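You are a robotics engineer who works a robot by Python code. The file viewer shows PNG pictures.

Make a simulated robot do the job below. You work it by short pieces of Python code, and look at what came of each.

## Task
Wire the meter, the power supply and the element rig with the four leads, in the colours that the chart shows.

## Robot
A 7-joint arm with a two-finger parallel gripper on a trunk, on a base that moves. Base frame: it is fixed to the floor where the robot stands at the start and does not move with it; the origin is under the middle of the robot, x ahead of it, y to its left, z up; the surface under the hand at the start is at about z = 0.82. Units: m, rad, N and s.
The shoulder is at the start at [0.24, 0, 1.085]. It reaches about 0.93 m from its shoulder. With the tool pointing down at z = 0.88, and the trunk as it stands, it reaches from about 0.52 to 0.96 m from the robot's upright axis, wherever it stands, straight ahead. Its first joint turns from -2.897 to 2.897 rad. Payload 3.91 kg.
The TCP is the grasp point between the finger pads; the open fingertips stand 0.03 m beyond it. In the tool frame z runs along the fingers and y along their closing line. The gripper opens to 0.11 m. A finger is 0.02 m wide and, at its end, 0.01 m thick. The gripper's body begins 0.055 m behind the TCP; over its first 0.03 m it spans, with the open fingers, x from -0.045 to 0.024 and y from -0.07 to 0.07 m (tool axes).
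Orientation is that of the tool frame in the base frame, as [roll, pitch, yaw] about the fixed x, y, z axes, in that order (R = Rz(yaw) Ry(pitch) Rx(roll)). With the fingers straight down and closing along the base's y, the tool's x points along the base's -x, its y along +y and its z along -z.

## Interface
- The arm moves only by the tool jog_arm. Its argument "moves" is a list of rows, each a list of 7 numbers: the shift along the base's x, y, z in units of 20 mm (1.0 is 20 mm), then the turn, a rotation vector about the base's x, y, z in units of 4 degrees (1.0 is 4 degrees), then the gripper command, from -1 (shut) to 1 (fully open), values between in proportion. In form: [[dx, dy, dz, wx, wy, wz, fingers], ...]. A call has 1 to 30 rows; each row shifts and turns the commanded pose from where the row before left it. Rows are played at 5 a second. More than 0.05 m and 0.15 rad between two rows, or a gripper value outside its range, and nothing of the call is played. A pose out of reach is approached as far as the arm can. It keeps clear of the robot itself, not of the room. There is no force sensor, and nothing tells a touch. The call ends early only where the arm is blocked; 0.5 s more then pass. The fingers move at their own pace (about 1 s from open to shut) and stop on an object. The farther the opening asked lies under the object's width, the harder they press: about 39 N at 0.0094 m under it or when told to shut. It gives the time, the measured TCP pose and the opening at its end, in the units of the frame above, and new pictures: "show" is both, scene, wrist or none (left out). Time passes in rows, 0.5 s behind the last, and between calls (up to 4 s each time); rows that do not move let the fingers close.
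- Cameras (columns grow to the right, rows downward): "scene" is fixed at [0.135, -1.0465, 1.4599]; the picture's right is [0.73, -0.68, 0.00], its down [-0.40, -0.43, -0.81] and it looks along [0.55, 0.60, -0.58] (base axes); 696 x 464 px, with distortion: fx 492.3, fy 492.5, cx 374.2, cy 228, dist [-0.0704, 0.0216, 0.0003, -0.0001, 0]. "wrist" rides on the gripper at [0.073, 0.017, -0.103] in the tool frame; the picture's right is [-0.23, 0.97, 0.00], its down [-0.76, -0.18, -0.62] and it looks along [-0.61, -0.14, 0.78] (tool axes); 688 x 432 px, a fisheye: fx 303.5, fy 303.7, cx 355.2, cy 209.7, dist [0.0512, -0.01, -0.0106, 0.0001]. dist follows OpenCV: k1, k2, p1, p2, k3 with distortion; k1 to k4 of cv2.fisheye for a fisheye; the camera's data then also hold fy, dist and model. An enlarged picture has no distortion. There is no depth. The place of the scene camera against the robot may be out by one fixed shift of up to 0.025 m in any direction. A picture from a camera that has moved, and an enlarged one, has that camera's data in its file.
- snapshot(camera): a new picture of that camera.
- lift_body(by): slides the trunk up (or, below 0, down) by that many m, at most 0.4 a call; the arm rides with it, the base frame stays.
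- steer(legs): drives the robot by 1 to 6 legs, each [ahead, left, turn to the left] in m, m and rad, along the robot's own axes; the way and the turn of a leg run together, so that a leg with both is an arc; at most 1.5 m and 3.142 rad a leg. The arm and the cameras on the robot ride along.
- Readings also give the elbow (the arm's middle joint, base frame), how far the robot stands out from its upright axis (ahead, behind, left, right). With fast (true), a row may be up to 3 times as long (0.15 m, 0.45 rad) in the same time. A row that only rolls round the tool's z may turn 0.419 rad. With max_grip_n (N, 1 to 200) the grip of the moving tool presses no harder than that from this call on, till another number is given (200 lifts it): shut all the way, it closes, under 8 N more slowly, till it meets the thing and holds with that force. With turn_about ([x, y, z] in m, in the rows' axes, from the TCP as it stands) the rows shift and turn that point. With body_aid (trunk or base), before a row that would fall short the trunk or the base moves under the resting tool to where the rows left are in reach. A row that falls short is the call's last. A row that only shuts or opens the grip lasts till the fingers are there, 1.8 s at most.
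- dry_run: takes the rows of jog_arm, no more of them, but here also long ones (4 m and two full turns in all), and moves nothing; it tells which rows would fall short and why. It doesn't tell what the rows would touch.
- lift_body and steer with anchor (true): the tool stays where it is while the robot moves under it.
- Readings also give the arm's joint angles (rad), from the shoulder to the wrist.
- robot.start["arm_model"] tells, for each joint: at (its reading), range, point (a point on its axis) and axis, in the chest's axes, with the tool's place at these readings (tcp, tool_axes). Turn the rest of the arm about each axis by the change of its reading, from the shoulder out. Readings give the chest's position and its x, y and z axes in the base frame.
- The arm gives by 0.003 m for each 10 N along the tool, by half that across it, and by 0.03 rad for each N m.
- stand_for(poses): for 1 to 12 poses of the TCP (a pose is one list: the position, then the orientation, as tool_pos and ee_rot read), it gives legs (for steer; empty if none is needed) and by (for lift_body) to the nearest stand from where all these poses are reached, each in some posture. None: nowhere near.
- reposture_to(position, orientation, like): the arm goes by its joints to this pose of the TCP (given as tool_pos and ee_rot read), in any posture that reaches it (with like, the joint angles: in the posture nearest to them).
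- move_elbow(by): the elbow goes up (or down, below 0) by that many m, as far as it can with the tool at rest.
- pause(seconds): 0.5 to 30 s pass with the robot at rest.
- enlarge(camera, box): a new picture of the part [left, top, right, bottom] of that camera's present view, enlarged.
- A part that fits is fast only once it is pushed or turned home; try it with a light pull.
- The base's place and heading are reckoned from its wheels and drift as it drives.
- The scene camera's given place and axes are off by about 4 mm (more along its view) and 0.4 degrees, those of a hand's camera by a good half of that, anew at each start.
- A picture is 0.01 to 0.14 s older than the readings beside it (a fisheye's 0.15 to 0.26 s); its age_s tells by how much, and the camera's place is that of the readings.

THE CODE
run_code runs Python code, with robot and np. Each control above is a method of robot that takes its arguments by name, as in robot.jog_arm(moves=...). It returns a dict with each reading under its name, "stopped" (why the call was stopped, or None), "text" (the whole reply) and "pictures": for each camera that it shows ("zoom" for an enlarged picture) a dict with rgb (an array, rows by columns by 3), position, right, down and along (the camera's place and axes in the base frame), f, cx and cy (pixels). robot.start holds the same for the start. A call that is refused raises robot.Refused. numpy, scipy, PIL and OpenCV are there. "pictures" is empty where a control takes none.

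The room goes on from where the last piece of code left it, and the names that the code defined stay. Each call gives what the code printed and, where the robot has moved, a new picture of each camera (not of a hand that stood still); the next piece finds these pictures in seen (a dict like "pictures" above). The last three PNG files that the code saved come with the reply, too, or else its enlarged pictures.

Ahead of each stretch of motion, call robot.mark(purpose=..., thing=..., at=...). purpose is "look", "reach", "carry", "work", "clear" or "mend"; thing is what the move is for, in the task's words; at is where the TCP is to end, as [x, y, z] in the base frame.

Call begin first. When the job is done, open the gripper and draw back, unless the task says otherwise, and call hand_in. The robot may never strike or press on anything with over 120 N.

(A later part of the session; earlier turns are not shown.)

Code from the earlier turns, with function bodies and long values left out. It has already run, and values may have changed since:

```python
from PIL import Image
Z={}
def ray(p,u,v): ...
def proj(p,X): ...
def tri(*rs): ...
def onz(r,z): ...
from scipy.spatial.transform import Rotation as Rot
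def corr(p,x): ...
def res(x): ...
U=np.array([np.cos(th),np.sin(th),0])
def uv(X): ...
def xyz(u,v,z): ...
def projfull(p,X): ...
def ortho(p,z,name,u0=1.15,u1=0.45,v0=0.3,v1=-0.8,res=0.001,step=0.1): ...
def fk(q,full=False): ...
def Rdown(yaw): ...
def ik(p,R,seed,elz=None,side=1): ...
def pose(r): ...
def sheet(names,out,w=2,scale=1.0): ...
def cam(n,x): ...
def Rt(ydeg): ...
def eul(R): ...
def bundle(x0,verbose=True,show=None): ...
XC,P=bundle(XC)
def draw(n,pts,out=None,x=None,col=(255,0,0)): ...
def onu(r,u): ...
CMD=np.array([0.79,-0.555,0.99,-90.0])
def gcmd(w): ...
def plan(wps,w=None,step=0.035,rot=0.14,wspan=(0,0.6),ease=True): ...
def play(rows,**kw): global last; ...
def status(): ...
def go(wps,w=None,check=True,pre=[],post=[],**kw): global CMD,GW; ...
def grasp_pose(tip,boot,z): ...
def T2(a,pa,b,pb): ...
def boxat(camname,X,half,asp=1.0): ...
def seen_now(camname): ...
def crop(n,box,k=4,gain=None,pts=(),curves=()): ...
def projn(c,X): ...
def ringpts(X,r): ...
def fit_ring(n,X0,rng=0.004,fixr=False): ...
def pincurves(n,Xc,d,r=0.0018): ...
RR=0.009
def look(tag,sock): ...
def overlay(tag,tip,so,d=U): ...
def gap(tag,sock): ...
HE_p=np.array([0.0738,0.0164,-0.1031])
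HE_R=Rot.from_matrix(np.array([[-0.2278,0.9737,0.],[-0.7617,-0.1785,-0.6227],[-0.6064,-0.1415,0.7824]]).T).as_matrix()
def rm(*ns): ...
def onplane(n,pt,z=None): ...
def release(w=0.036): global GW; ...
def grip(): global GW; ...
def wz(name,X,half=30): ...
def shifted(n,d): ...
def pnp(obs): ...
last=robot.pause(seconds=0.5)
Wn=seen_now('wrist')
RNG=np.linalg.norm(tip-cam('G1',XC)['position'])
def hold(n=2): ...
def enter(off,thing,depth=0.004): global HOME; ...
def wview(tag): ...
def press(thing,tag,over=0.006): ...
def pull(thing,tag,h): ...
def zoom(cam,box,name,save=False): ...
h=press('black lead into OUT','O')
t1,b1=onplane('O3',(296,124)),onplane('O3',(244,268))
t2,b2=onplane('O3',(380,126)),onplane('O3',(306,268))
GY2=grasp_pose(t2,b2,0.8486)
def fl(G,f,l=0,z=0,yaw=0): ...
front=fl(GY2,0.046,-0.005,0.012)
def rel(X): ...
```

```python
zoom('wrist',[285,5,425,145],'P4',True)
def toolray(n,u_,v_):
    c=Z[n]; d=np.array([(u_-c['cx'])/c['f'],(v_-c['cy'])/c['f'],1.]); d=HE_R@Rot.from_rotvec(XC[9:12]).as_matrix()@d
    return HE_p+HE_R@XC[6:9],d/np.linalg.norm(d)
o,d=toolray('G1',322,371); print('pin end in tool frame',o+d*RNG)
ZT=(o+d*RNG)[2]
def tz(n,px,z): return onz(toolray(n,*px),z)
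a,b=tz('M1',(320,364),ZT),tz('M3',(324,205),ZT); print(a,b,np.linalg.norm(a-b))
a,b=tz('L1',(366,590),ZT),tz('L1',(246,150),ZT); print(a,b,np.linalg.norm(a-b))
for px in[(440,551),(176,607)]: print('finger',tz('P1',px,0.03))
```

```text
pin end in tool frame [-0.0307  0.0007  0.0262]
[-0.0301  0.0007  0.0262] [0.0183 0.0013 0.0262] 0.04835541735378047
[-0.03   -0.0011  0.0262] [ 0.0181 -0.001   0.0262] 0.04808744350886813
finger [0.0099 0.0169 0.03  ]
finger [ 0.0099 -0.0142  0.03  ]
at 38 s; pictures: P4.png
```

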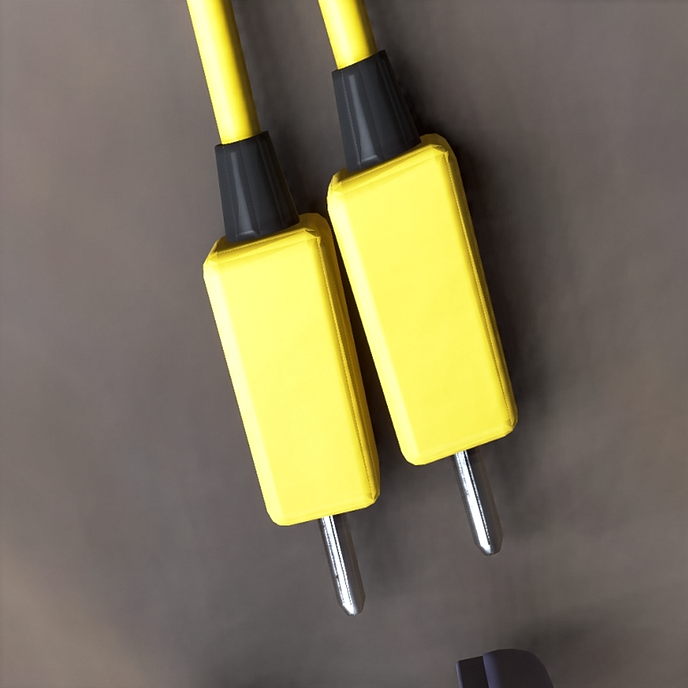

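```python
PL=0.0484
def bylen(n,tp_,bt,n2=None):
    from scipy.optimize import brentq
    z=brentq(lambda z:np.linalg.norm(tz(n,tp_,z)-tz(n2 or n,bt,z))-PL,-0.02,0.3)
    a,b=tz(n,tp_,z),tz(n2 or n,bt,z); d=(a-b)/PL
    print('z %.4f'%z,'tip',a,'boot',b,'yaw %.1f'%np.degrees(np.arctan2(d[1],-d[0])))
    return z,a,b
bylen('P4',(351,602),(242,139)); bylen('P4',(488,543),(358,61));
```

```text
z 0.0373 tip [0.0169 0.0054 0.0373] boot [0.0653 0.0055 0.0373] yaw -0.2
z 0.0366 tip [0.0206 0.0229 0.0366] boot [0.0688 0.018  0.0366] yaw 5.8
at 38 s; pictures: none, as the robot has not moved
```

```python
A=fl(CMD,-0.002,-0.002,-0.0105); B=fl(CMD,-0.030,-0.001,-0.0105); C=fl(CMD,-0.0472,0.004,-0.0105)
robot.mark(purpose='reach',thing='yellow lead',at=list(xyz(*C[:3])))
go([A,B,C],step=0.007,post=hold(1))
zoom('wrist',[290,70,450,230],'Q1',True)
zoom('scene',[280,235,360,290],'Q2',True)
```

```text
12 rows
t 40.8 cmd [ 0.7248 -0.1828  0.8501 52.1325] meas [ 0.7252 -0.1825  0.8496] yaw 51.9 tilt [ 0.0008 -0.0032] grip 0.0298 q [-1.084, 1.778, 1.761, 2.276, -1.611, -1.288, -2.079] chest z 1.0847
at 41 s; pictures: scene, wrist, Q1.png, Q2.png
```

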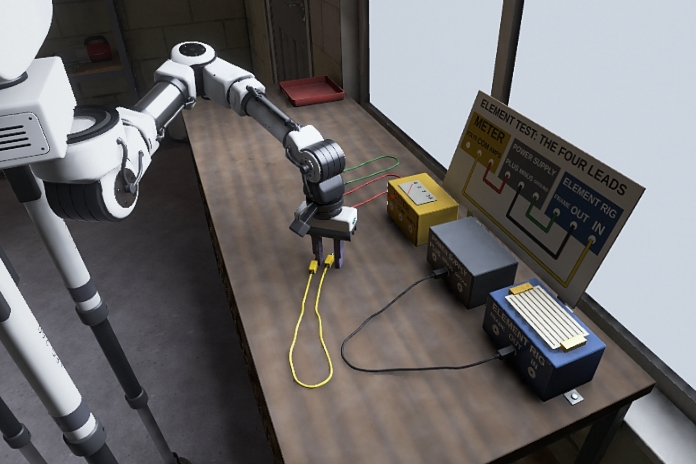

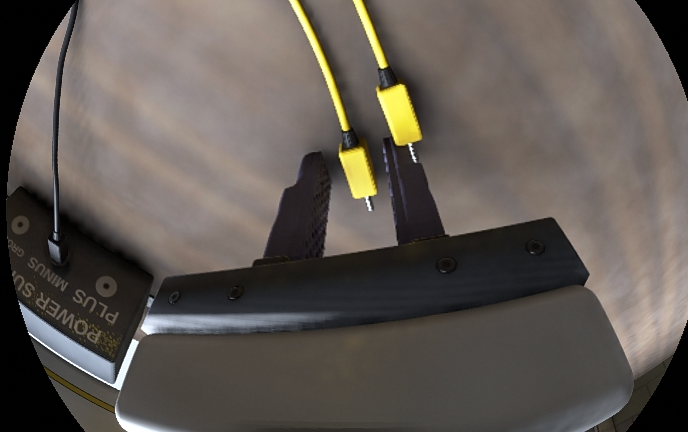

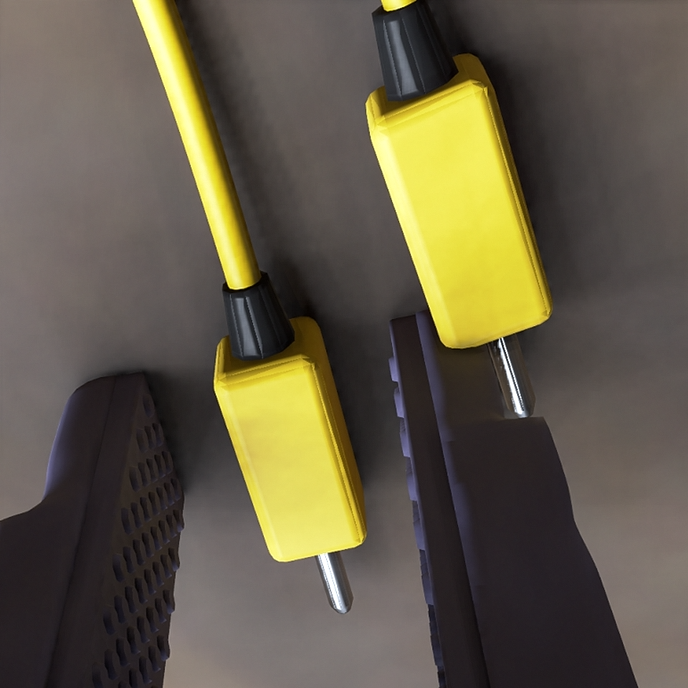

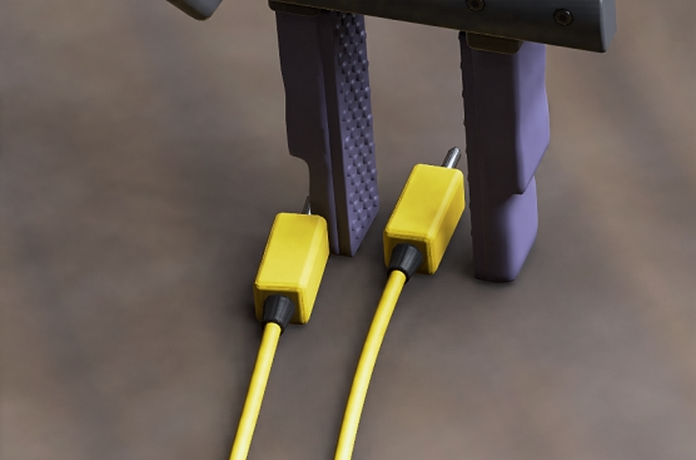

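```python
bylen('Q1',(340,602),(246,285));
```

```text
z 0.0281 tip [-0.0296  0.0029  0.0281] boot [0.0188 0.0014 0.0281] yaw 1.7
at 41 s; pictures: none, as the robot has not moved
```

```python
grip()
S=uv(P['IN']); pre=np.array([S[0]-0.036,S[1]+0.0006,0.876,0.1])
robot.mark(purpose='carry',thing='yellow lead to IN',at=list(xyz(*pre[:3])))
go([CMD+[0.004,0.0,0.025,0],[0.775,-0.28,0.945,35],[0.81,-0.47,0.945,10],[0.845,-0.575,0.895,0.5],[0.865,pre[1],0.878,0.1],pre],step=0.035,post=hold(2))
def measure(tag,sock,others):
    global Wn
    a1,a2=look(tag,sock); Wn=seen_now('wrist')
    obs=[(tag+'1',sock,a1[0],0.0002)]
    for k in others:
        wz(tag+k,P[k],half=24)
        try:
            a=fit_ring(tag+k,P[k],fixr=True,rng=0.005); print(k,a[0],a[3],uv(a[1]-P[k]))
            if a[3]>=45: obs.append((tag+k,k,a[0],0.0002))
        except Exception as ex: print(k,'fail',ex)
    zoom('wrist',[310,110,390,190],tag+'3')
    d=pnp(obs)
    crop(tag+'1',[180,220,420,560],2,curves=[(projn(cam(tag+'1',XC),ringpts(a1[1],RR)),(0,255,0))]); crop(tag+'3',[230,120,450,420],2)
    zoom('scene',boxat('scene',P[sock]-0.03*U,25,1.5),tag+'4')
    Z[tag+'4_']=None; crop(tag+'4',[170,130,560,330],3)
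    sheet([tag+'1_',tag+'3_'],'v_'+tag+'w'); Image.fromarray(Z[tag+'4_']['rgb']).save('v_'+tag+'s.png')
    return d,a1
dM,a1=measure('R','IN',['FRAME','GROUND','PLUS'])
```

```text
grip 0.0115
19 rows
t 45.7 cmd [ 0.8772 -0.5848  0.876   0.1   ] meas [ 0.8785 -0.5845  0.8748] yaw 0.3 tilt [-0.001  -0.0026] grip 0.0118 q [0.161, 1.639, 1.709, 1.025, -1.703, -1.485, -1.185] chest z 1.0845
(array([339.6594, 466.0125]), array([ 0.6603, -0.8593,  0.8503]), np.float64(0.00900017603046572), 64) (array([398.3354, 212.4457]), array([ 0.6596, -0.8611,  0.8488]), np.float64(0.008999890663186324), 26)
FRAME [352.9844 363.2811] 120 [0.     0.0004 0.0015]
GROUND [296.2696 373.2719] 120 [-0.     -0.0013  0.0013]
Traceback (most recent call last):
  File "code43", line 23, in <module>
    dM,a1=measure('R','IN',['FRAME','GROUND','PLUS'])
          ~~~~~~~^^^^^^^^^^^^^^^^^^^^^^^^^^^^^^^^^^^^
  File "code43", line 11, in measure
    wz(tag+k,P[k],half=24)
    ~~^^^^^^^^^^^^^^^^^^^^
  File "code31", line 4, in wz
    a=projfull(Wn,np.array(X)); zoom('wrist',[a[0]-half,a[1]-half,a[0]+half,a[1]+half],name); rm(name)
                                ~~~~^^^^^^^^^^^^^^^^^^^^^^^^^^^^^^^^^^^^^^^^^^^^^^^^^^^^^^^^
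  File "code36", line 16, in zoom
    r=robot.enlarge(camera=cam,box=[int(b) for b in box]); p=r['pictures']['zoom']; p['cam']=cam; p['tool']=pose(last); Z[name]=p
Refused: 694 is not a number from 0 to 688
at 46 s; pictures: scene, wrist, 147_zoom.png, 149_zoom.png, 150_zoom.png
```

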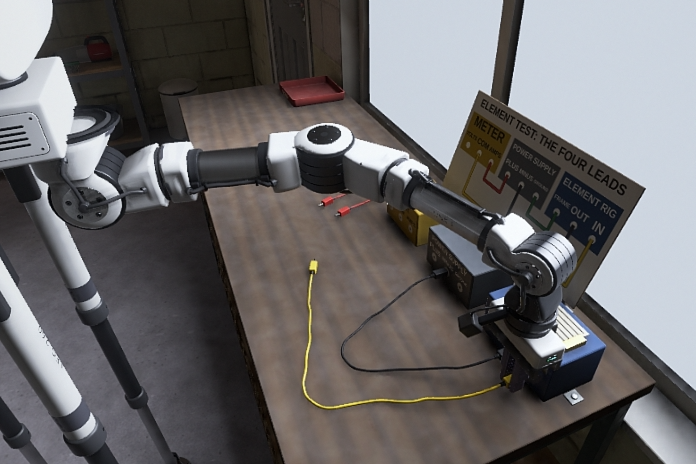

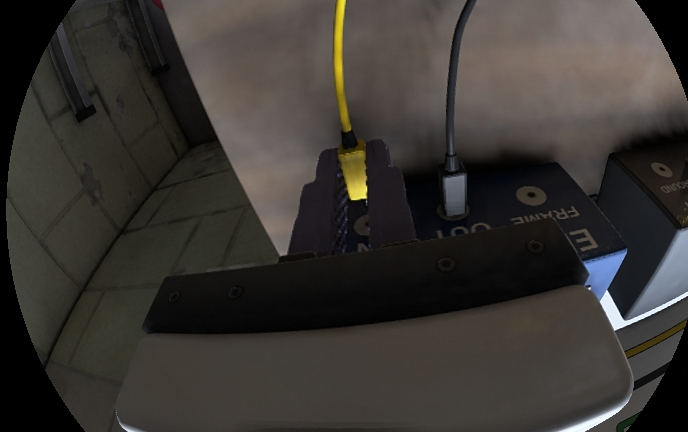

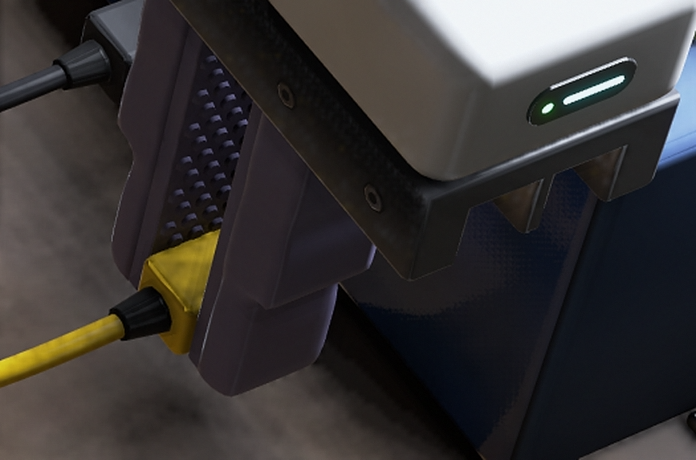

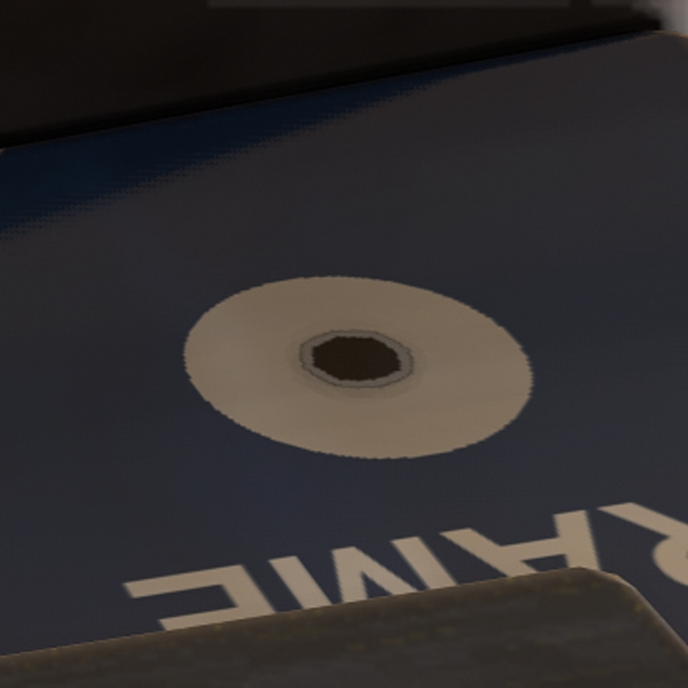

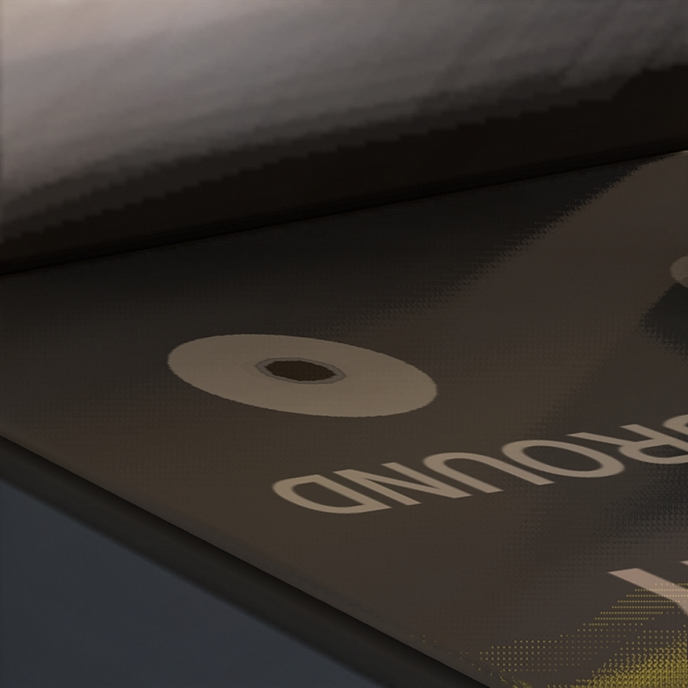

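```python
def look(tag,sock):
    zoom('wrist',[330,170,410,250],tag+'1')
    a1=fit_ring(tag+'1',P[sock],fixr=True,rng=0.005); print(sock,a1[0],a1[3],uv(a1[1]-P[sock]))
    return a1,None
dM,a1=measure('R','IN',['FRAME','GROUND'])
```

```text
IN [339.5614 466.0548] 63 [-0.      0.0019  0.0017]
FRAME [352.9827 363.2869] 120 [0.     0.0004 0.0015]
GROUND [296.2937 373.2534] 120 [-0.     -0.0013  0.0013]
cam shift [-0.0019 -0.0016  0.0005  0.0007  0.0002 -0.0009] cost 0.2
at 46 s; pictures: v_Rw.png, v_Rs.png
```

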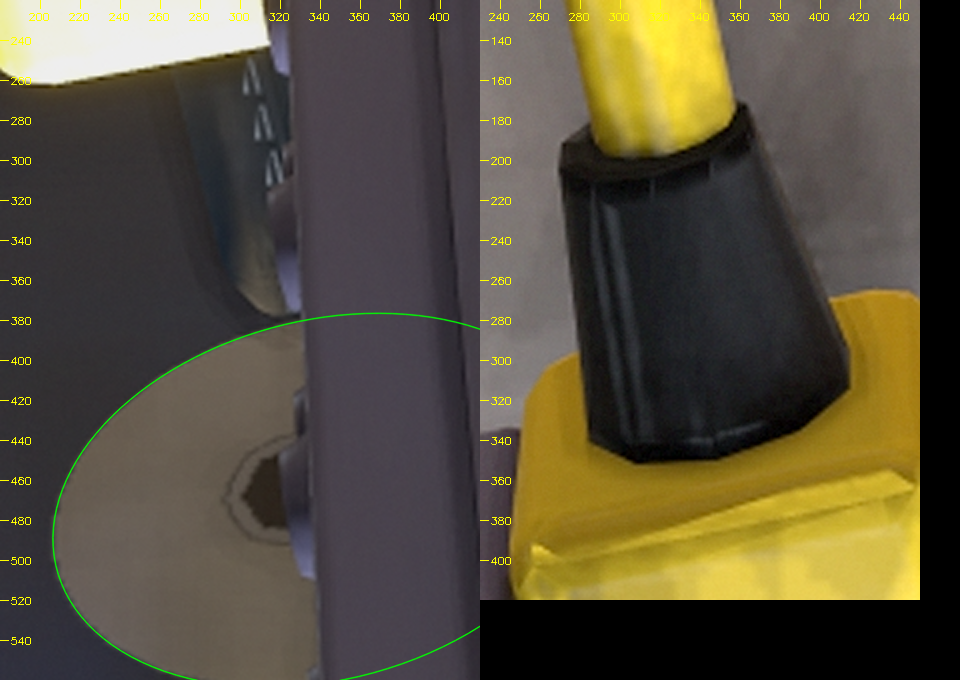

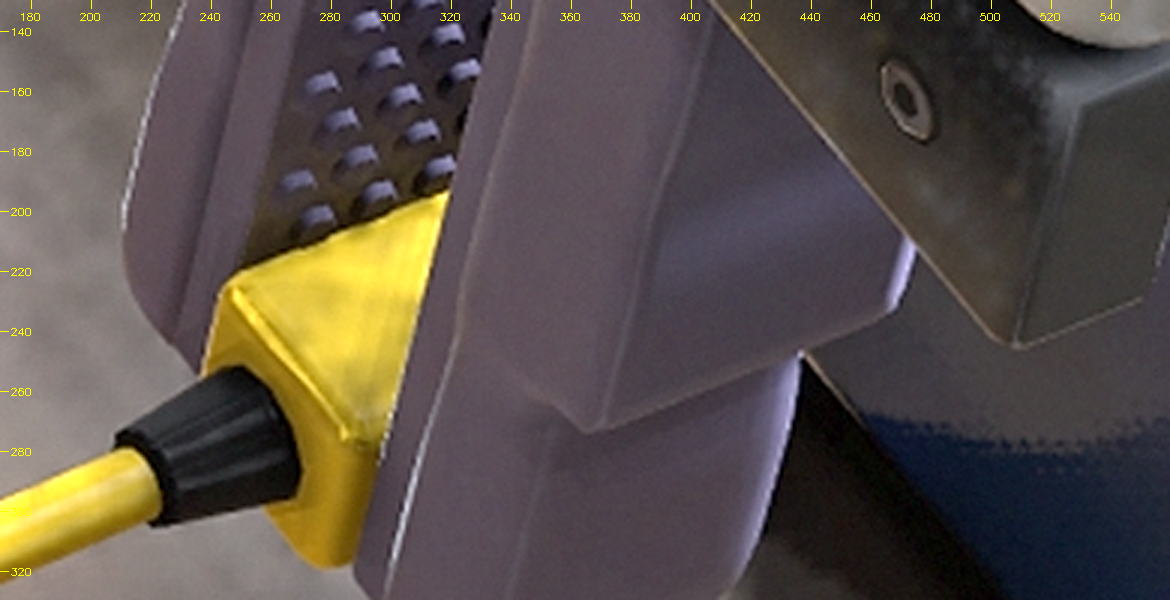

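```python
def offset(tag,sock,d,tip1,boot3,boot4):
    boot,e=tri(ray(shifted(tag+'3',d),*boot3),ray(cam(tag+'4',XC),*boot4)); print('boot',uv(boot),'miss',round(e[0]*2000,2))
    r_=ray(shifted(tag+'1',d),*tip1)
    A=onz(r_,boot[2]); print('level: len',np.linalg.norm(A-boot),uv(P[sock]-A))
    from scipy.optimize import brentq
    z=brentq(lambda z:np.linalg.norm(onz(r_,z)-boot)-PL,boot[2]-0.008,boot[2]+0.008); B=onz(r_,z); print('by length',uv(P[sock]-B))
    zt,a,b=bylen(tag+'1',tip1,boot3,tag+'3'); o,_=toolray(tag+'1',*tip1); C=r_[0]+r_[1]*np.linalg.norm(a-o); print('wrist only',uv(P[sock]-C))
    return uv(P[sock]-(A+B)/2)
off=offset('R','IN',dM,(318,357),(319,190),(216.5,289.5)); print(off)
```

```text
boot [ 0.8559 -0.5847  0.8479] miss 0.52
level: len 0.048426902895064974 [ 0.0089 -0.0004  0.0007]
by length [ 0.0089 -0.0004  0.0007]
z 0.0256 tip [-0.0289  0.0008  0.0256] boot [0.0195 0.0014 0.0256] yaw -0.7
wrist only [ 0.0096 -0.0005 -0.0001]
[ 0.0089 -0.0004  0.0007]
at 46 s; pictures: none, as the robot has not moved
```

```python
enter([0.0091,-0.0004,0.0004],'yellow lead into IN'); print('home',HOME)
wview('S1')
```

```text
7 rows
t 47.2 cmd [ 0.8885 -0.5852  0.8764  0.1   ] meas [ 0.8884 -0.5851  0.8749] yaw 0.3 tilt [-0.002  -0.0026] grip 0.0118 q [0.185, 1.644, 1.728, 0.96, -1.726, -1.482, -1.141] chest z 1.0845
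home 0.900286762638239
at 47 s; pictures: scene, wrist, v_S1.png
```

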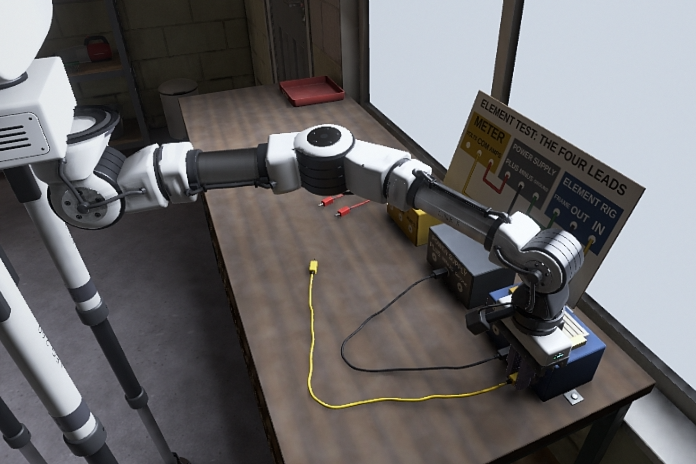

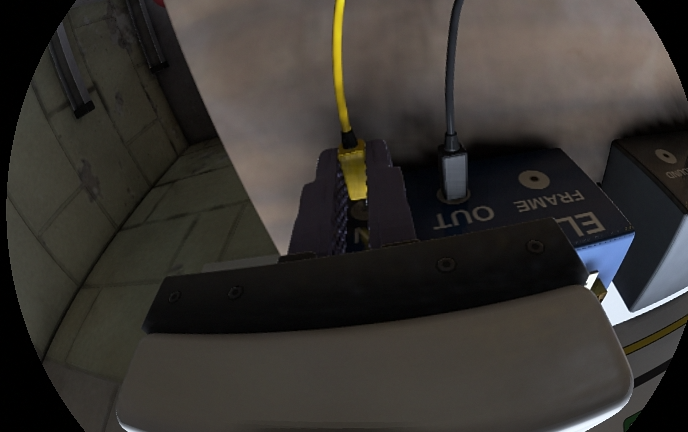

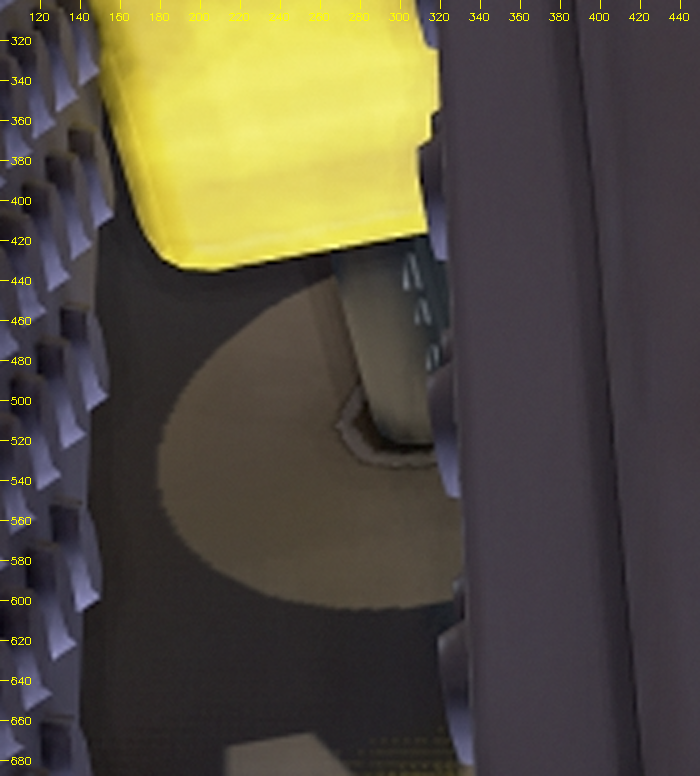

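```python
h=press('yellow lead into IN','T')
assert abs(h-HOME)<0.002
pull('yellow lead in IN','T',(h+HOME)/2)
zoom('scene',[280,245,350,292],'T3',True)
```

```text
8 rows
t 48.9 cmd [ 0.9063 -0.5852  0.8764  0.1   ] meas [ 0.8992 -0.5856  0.8772] yaw 0.4 tilt [-0.016   0.0005] grip 0.0118 q [0.223, 1.63, 1.721, 0.855, -1.73, -1.51, -1.08] chest z 1.0858
pressed at 0.8991820447518107 lag 0.007104717886428302
4 rows
t 49.8 cmd [ 0.8982 -0.5852  0.8764  0.1   ] meas [ 0.8989 -0.5854  0.877 ] yaw 0.5 tilt [-0.003  -0.0036] grip 0.0118 q [0.209, 1.634, 1.717, 0.89, -1.719, -1.496, -1.1] chest z 1.0848
at 50 s; pictures: scene, wrist, v_T.png, T3.png
```

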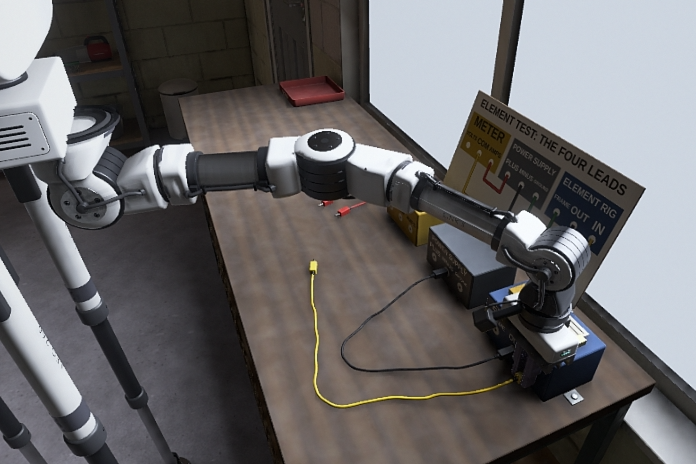

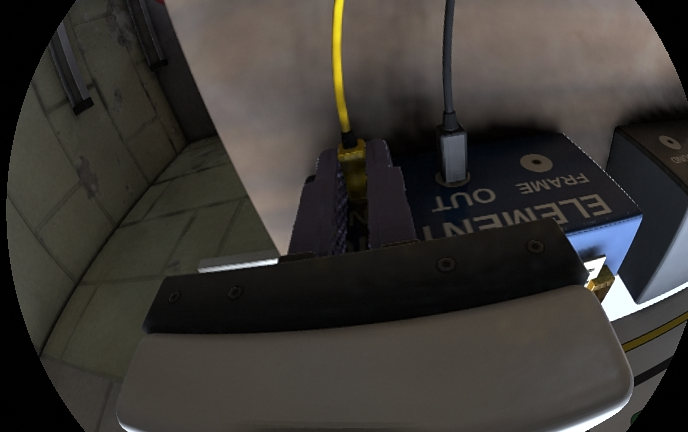

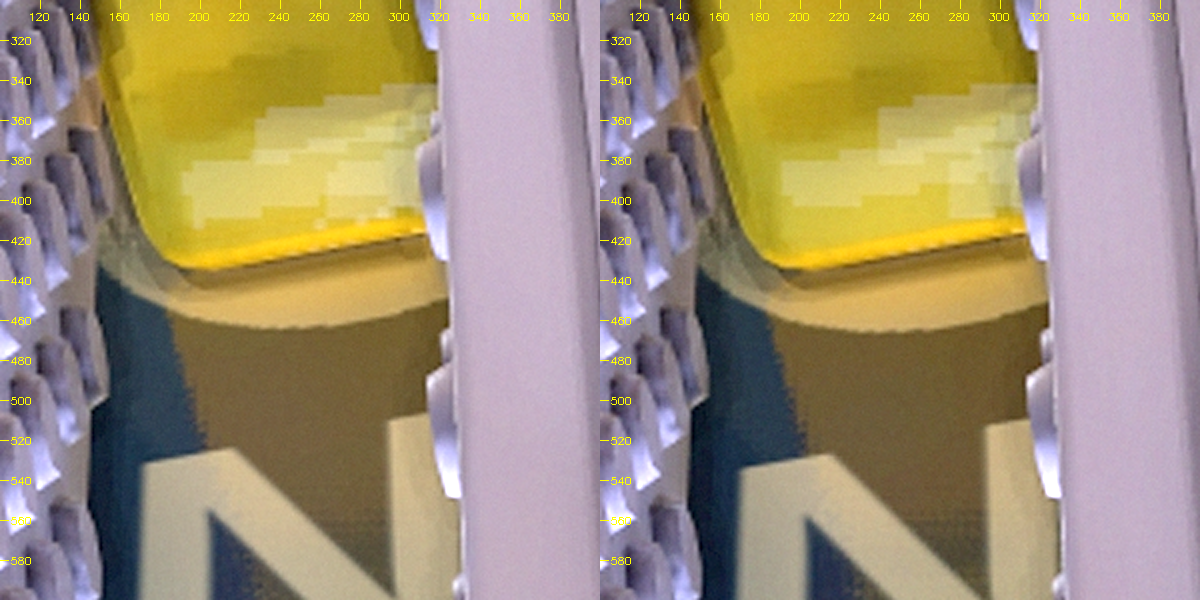

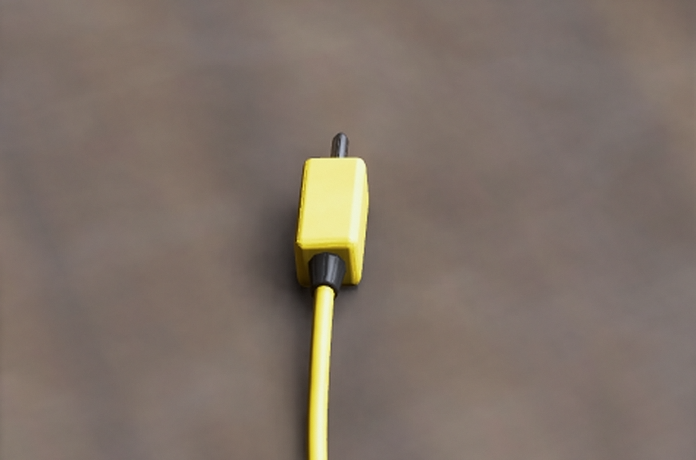

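```python
def clear(thing,dv,dyaw,w=0.032,up=0.045):
    robot.mark(purpose='clear',thing=thing,at=list(xyz(CMD[0]-0.012,CMD[1]+dv,CMD[2]+up)))
    go([CMD+[-0.001,0,0.02,0],CMD+[-0.012,dv,up,dyaw]],pre=release(w),ease=False,step=0.025)
t_,b_=onplane('T3',(341,135)),onplane('T3',(324,287)); print(uv(t_),uv(b_),np.linalg.norm(t_-b_))
G=grasp_pose(t_,b_,0.850)+[0,-0.0008,0,0]; print(G)
clear('yellow lead in IN',0.006,2)
robot.mark(purpose='reach',thing='yellow lead',at=list(xyz(*G[:3])))
go([[0.78,-0.36,0.94,38],G+[0.004,-0.008,0.04,-3],G],step=0.04,post=hold(1))
zoom('wrist',[300,110,420,230],'U1',True)
```

```text
[ 0.7008 -0.1606  0.8236] [ 0.6828 -0.2056  0.8236] 0.048404598906362464
[ 0.6897 -0.1893  0.85   68.2013]
3 rows
t 51.5 cmd [ 0.8862 -0.5792  0.9214  2.1   ] meas [ 0.8864 -0.5793  0.9206] yaw 1.7 tilt [ 0.006  -0.0014] grip 0.0318 q [0.159, 1.714, 1.702, 1.0, -1.756, -1.538, -1.182] chest z 1.0837
16 rows
t 54.9 cmd [ 0.6897 -0.1893  0.85   68.2013] meas [ 0.6882 -0.1891  0.8507] yaw 68.2 tilt [-0.0024  0.001 ] grip 0.0318 q [-1.101, 1.834, 1.773, 2.388, -1.611, -1.241, -2.449] chest z 1.0841
at 55 s; pictures: scene, wrist, U1.png
```

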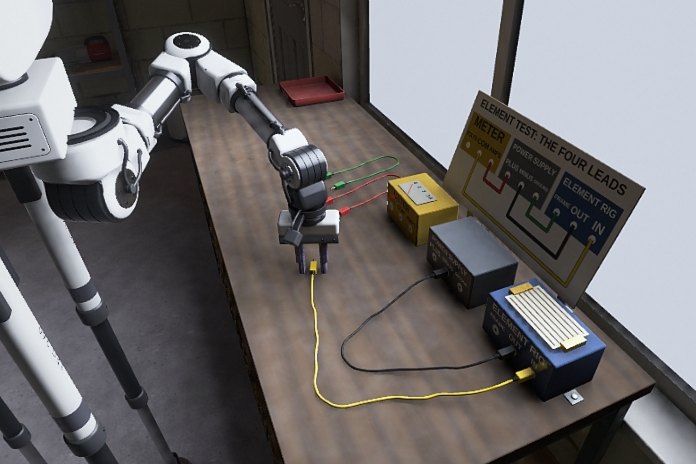

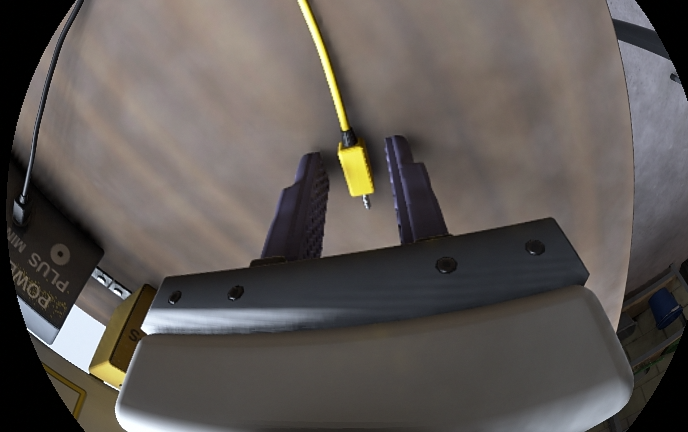

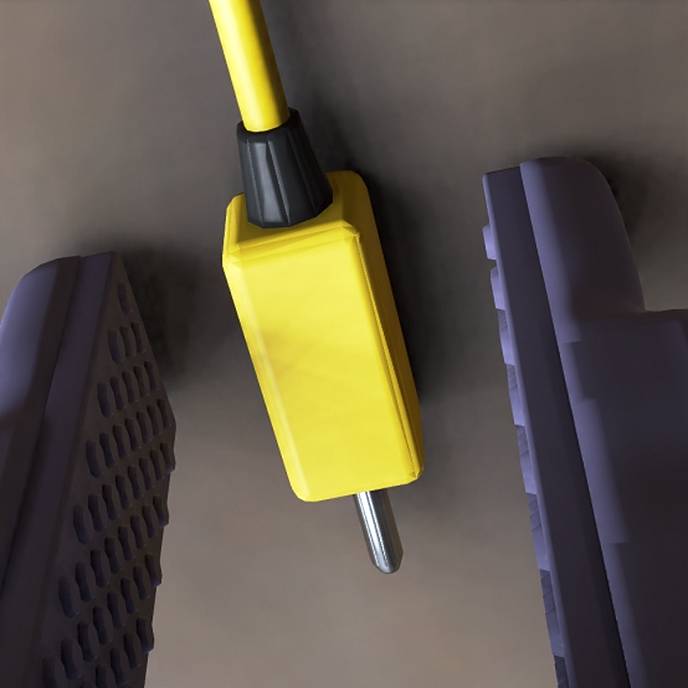

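```python
z_,a_,b_=bylen('U1',(385,558),(268,121))
assert -0.033<a_[0]<-0.0265 and 0.022<z_<0.029
grip()
S=uv(P['COM']); pre=np.array([S[0]-0.036,S[1],0.8765,0.1])
robot.mark(purpose='carry',thing='yellow lead to COM',at=list(xyz(*pre[:3])))
go([CMD+[0.006,0.002,0.025,-4],[0.77,-0.165,0.925,35],[0.84,-0.133,0.89,4],[0.865,pre[1],0.878,0.1],pre],step=0.03,post=hold(2))
dM,a1=measure('V','COM',['VOLTS','AMPS','PLUS'])
```

```text
z 0.0314 tip [-0.0304  0.001   0.0314] boot [0.018  0.0008 0.0314] yaw 0.2
Traceback (most recent call last):
  File "code49", line 3, in <module>
    assert -0.033<a_[0]<-0.0265 and 0.022<z_<0.029
           ^^^^^^^^^^^^^^^^^^^^^^^^^^^^^^^^^^^^^^^
AssertionError
at 55 s; pictures: none, as the robot has not moved
```

```python
zoom('scene',[278,240,358,293],'U2',True)
zoom('wrist',[300,110,420,230],'U1b'); print(np.abs(Z['U1b']['rgb'].astype(int)-Z['U1']['rgb']).mean(), Z['U1b']['age_s'])
crop('U1',[200,80,480,600],2); crop('L1',[180,100,460,620],2); sheet(['U1_','L1_'],'v_U')
```

```text
1.6522493859293312 0.252
at 55 s; pictures: U2.png, v_U.png
```

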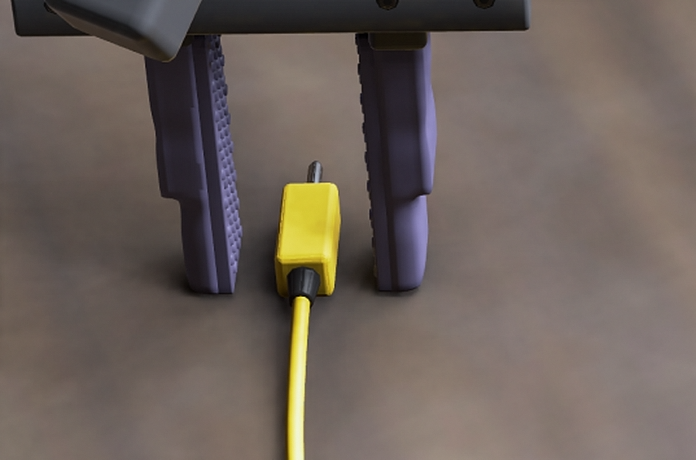

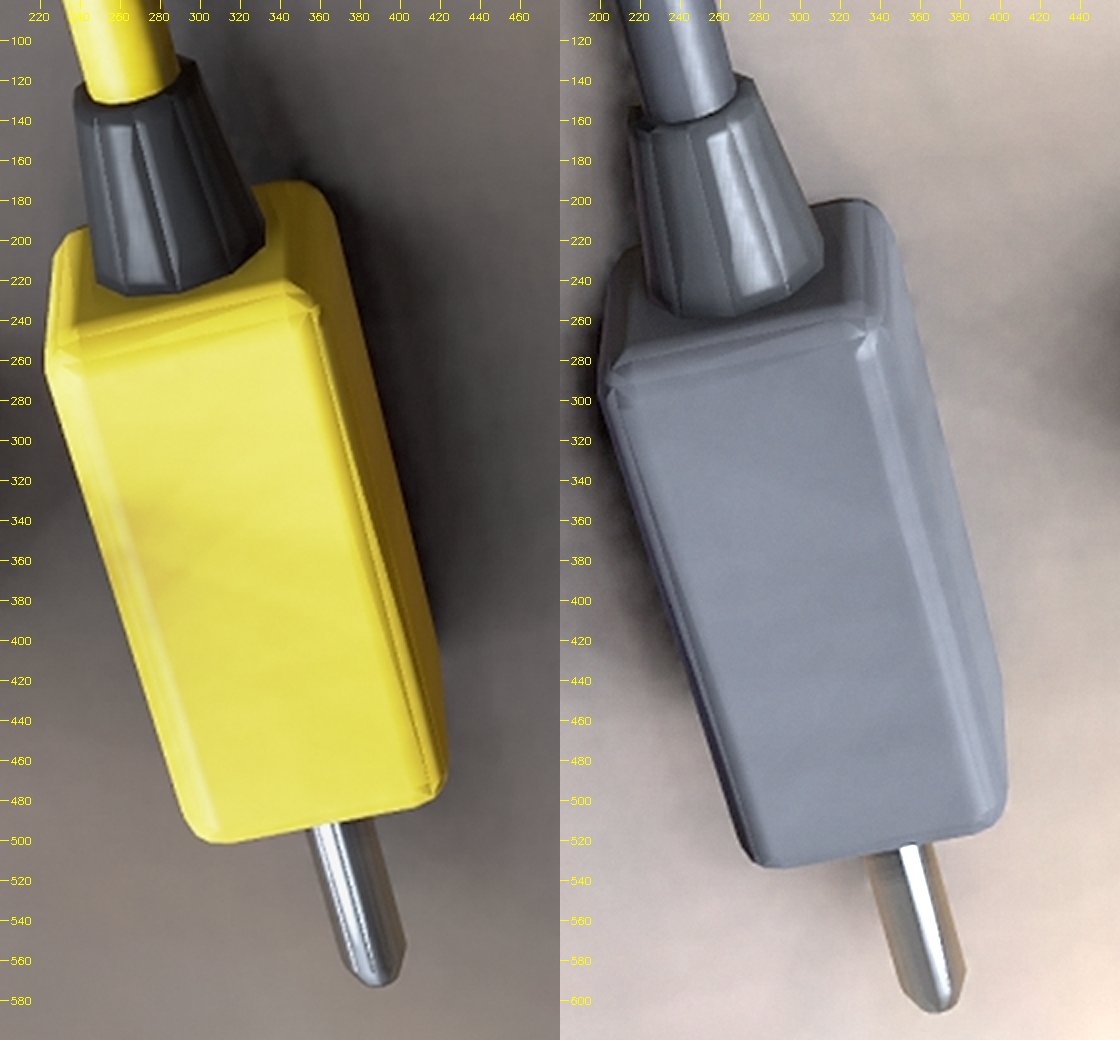

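```python
grip()
S=uv(P['COM']); pre=np.array([S[0]-0.036,S[1],0.8765,0.1])
robot.mark(purpose='carry',thing='yellow lead to COM',at=list(xyz(*pre[:3])))
go([CMD+[0.006,0.002,0.025,-4],[0.77,-0.165,0.925,35],[0.84,-0.133,0.89,4],[0.865,pre[1],0.878,0.1],pre],step=0.03,post=hold(2))
dM,a1=measure('V','COM',['VOLTS','AMPS','PLUS'])
```

```text
grip 0.0121
14 rows
t 58.8 cmd [ 0.8765 -0.1274  0.8765  0.1   ] meas [ 0.8755 -0.1292  0.8758] yaw 0.1 tilt [ 0.001  -0.0036] grip 0.0121 q [-0.951, 1.693, 1.689, 1.74, -1.676, -1.431, -0.784] chest z 1.0862
COM [342.7798 432.9301] 60 [-0.     -0.001   0.0005]
VOLTS [343.8385 350.1833] 120 [-0.      0.0002  0.0003]
AMPS [329.2435 356.4215] 67 [-0.     -0.0013  0.0006]
PLUS [343.8403 352.1137] 120 [ 0.     -0.0015  0.0012]
cam shift [ 0.0016  0.0013 -0.0023 -0.0018  0.0001 -0.0047] cost 2.7
at 59 s; pictures: scene, wrist, v_Vw.png, v_Vs.png
```

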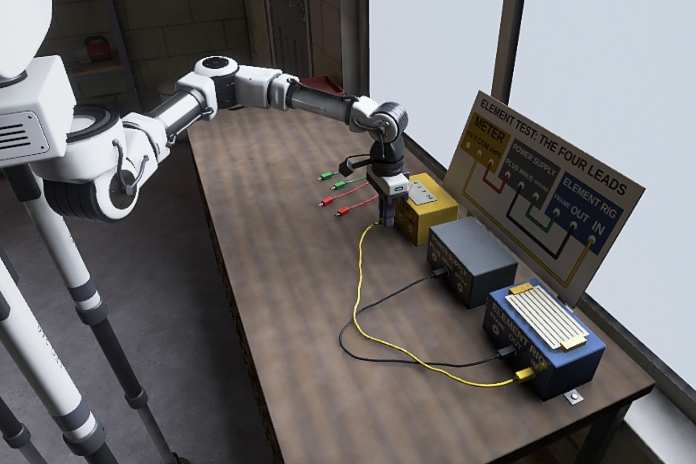

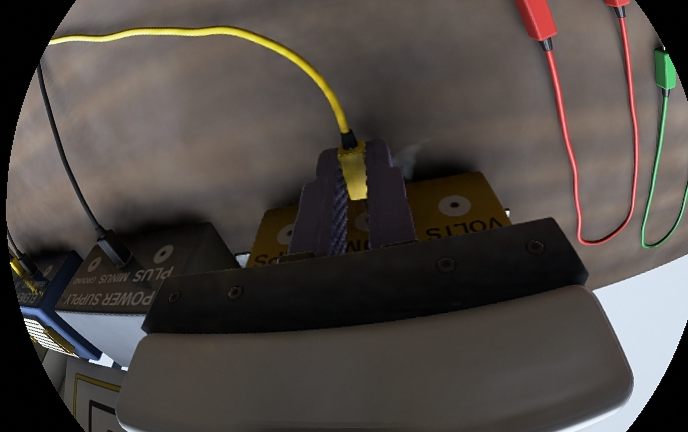

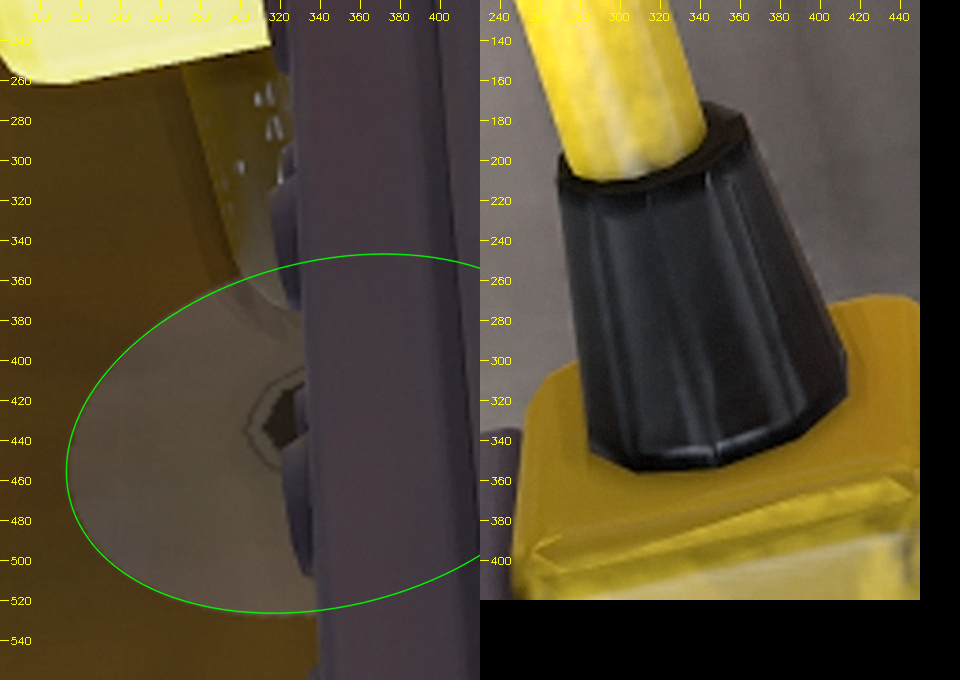

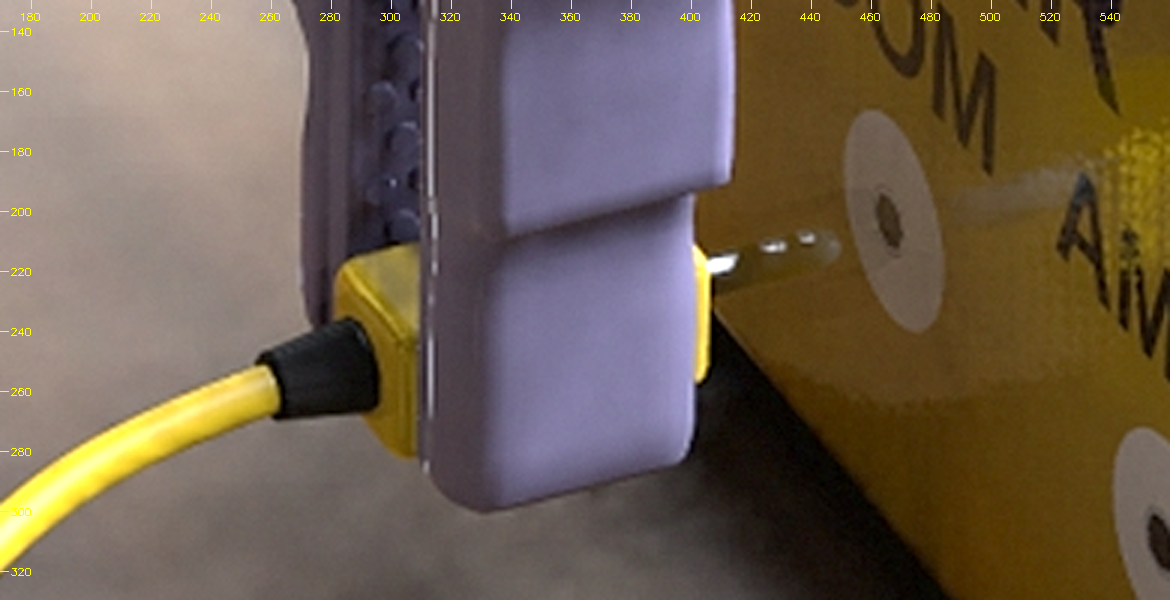

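```python
off=offset('V','COM',dM,(323,355),(316,193),(259,258)); print(off)
def direct(tag,sock,d,a1,tip1,tip4):
    a4=fit_ring(tag+'4',P[sock],fixr=True,rng=0.003)
    so,e=tri(ray(shifted(tag+'1',d),*a1[0]),ray(cam(tag+'4',XC),*a4[0])); tp_,e2=tri(ray(shifted(tag+'1',d),*tip1),ray(cam(tag+'4',XC),*tip4))
    print('direct',uv(so-tp_),'miss',round(e[0]*2000,2),round(e2[0]*2000,2),a4[3]); return uv(so-tp_)
direct('V','COM',dM,a1,(323,355),(444,212));
```

```text
boot [ 0.8575 -0.1277  0.8481] miss 0.38
level: len 0.04851793320984733 [0.0065 0.0003 0.0004]
by length [0.0066 0.0003 0.0003]
z 0.0262 tip [-0.0293  0.001   0.0262] boot [0.0191 0.0011 0.0262] yaw -0.1
wrist only [ 0.0072  0.0002 -0.0005]
[0.0065 0.0003 0.0003]
direct [0.0062 0.0001 0.0008] miss 0.16 0.09 120
at 59 s; pictures: none, as the robot has not moved
```

```python
enter([0.0064,0.0002,0.0005],'yellow lead into COM'); print('home',HOME)
wview('W1')
```

```text
5 rows
t 60.0 cmd [ 0.8851 -0.1272  0.877   0.1   ] meas [ 0.8861 -0.1263  0.8775] yaw 0.3 tilt [-0.006  -0.0046] grip 0.0121 q [-0.932, 1.71, 1.698, 1.705, -1.7, -1.428, -0.764] chest z 1.0832
home 0.8968957640112435
at 60 s; pictures: scene, wrist, v_W1.png
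```

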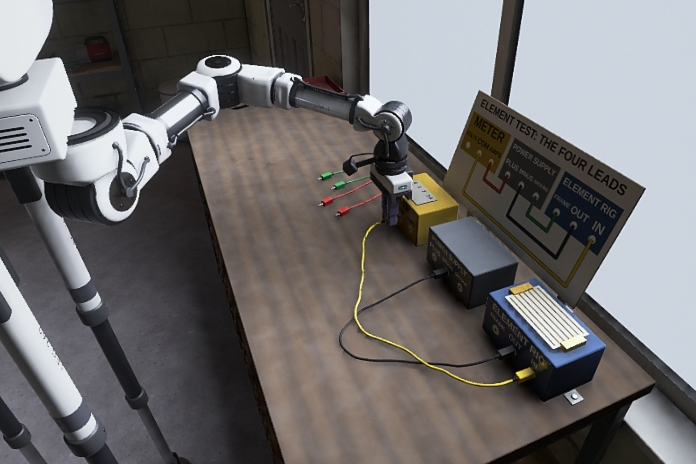

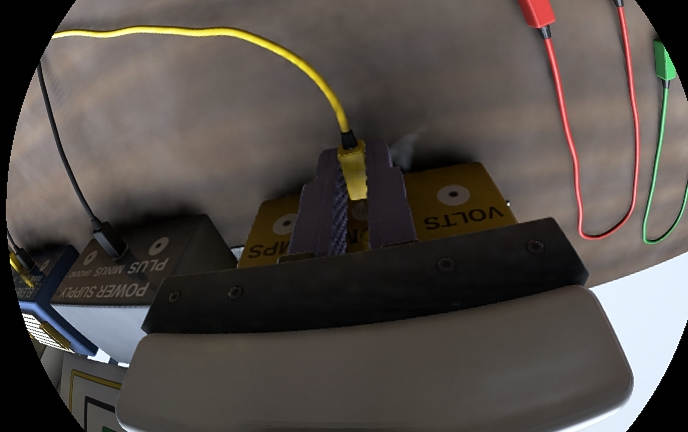

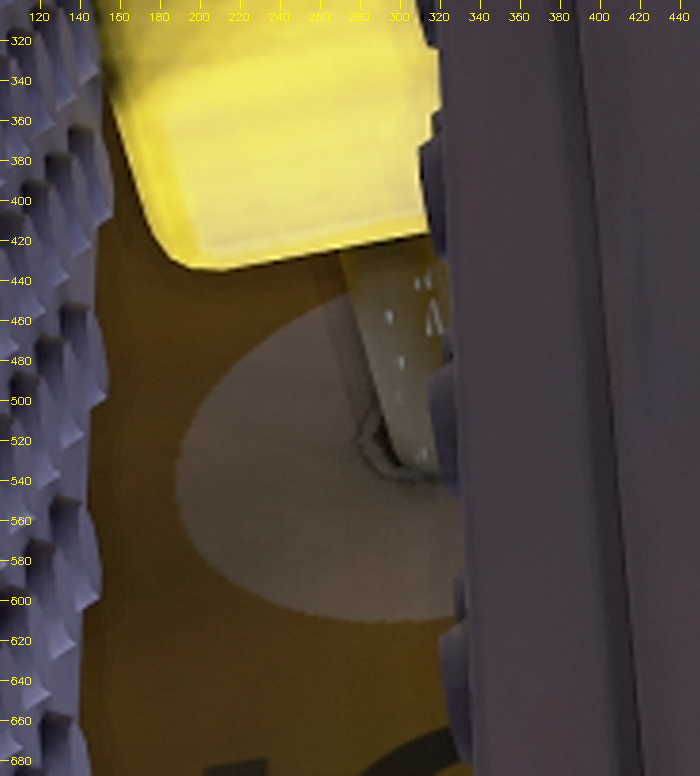

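```python
def press(thing,tag,over=0.006,dv=0,dz=0):
    G=CMD+[0,dv,dz,0]; G[0]=HOME+over
    robot.mark(purpose='work',thing=thing,at=list(xyz(HOME,G[1],G[2])))
    go(([CMD+[0.001,dv,dz,0]] if dv or dz else [])+[G],step=0.004,post=hold(1))
    c=zoom('wrist',[330,150,410,230],tag+'a')
    h=uv(pose(last)[0])[0]; print('pressed at',h,'lag',CMD[0]-h)
    return h
h=press('yellow lead into COM','X',over=0.0065,dz=-0.0007)
assert abs(h-HOME)<0.002
pull('yellow lead in COM','X',max(h,HOME)-0.0005)
zoom('wrist',[480,0,680,200],'X3',True)
zoom('scene',[305,160,385,225],'X4',True)
```

```text
8 rows
t 61.6 cmd [ 0.9034 -0.1272  0.8763  0.1   ] meas [ 0.8951 -0.1282  0.8761] yaw 0.0 tilt [-0.019   0.0036] grip 0.0121 q [-0.897, 1.7, 1.7, 1.642, -1.703, -1.45, -0.735] chest z 1.0836
pressed at 0.8950712900964213 lag 0.008324473914822161
4 rows
t 62.5 cmd [ 0.8949 -0.1272  0.8763  0.1   ] meas [ 0.8947 -0.1282  0.8756] yaw 0.1 tilt [0.002  0.0016] grip 0.0121 q [-0.911, 1.702, 1.695, 1.667, -1.688, -1.435, -0.749] chest z 1.0837
at 63 s; pictures: scene, wrist, v_X.png, X3.png, X4.png
```

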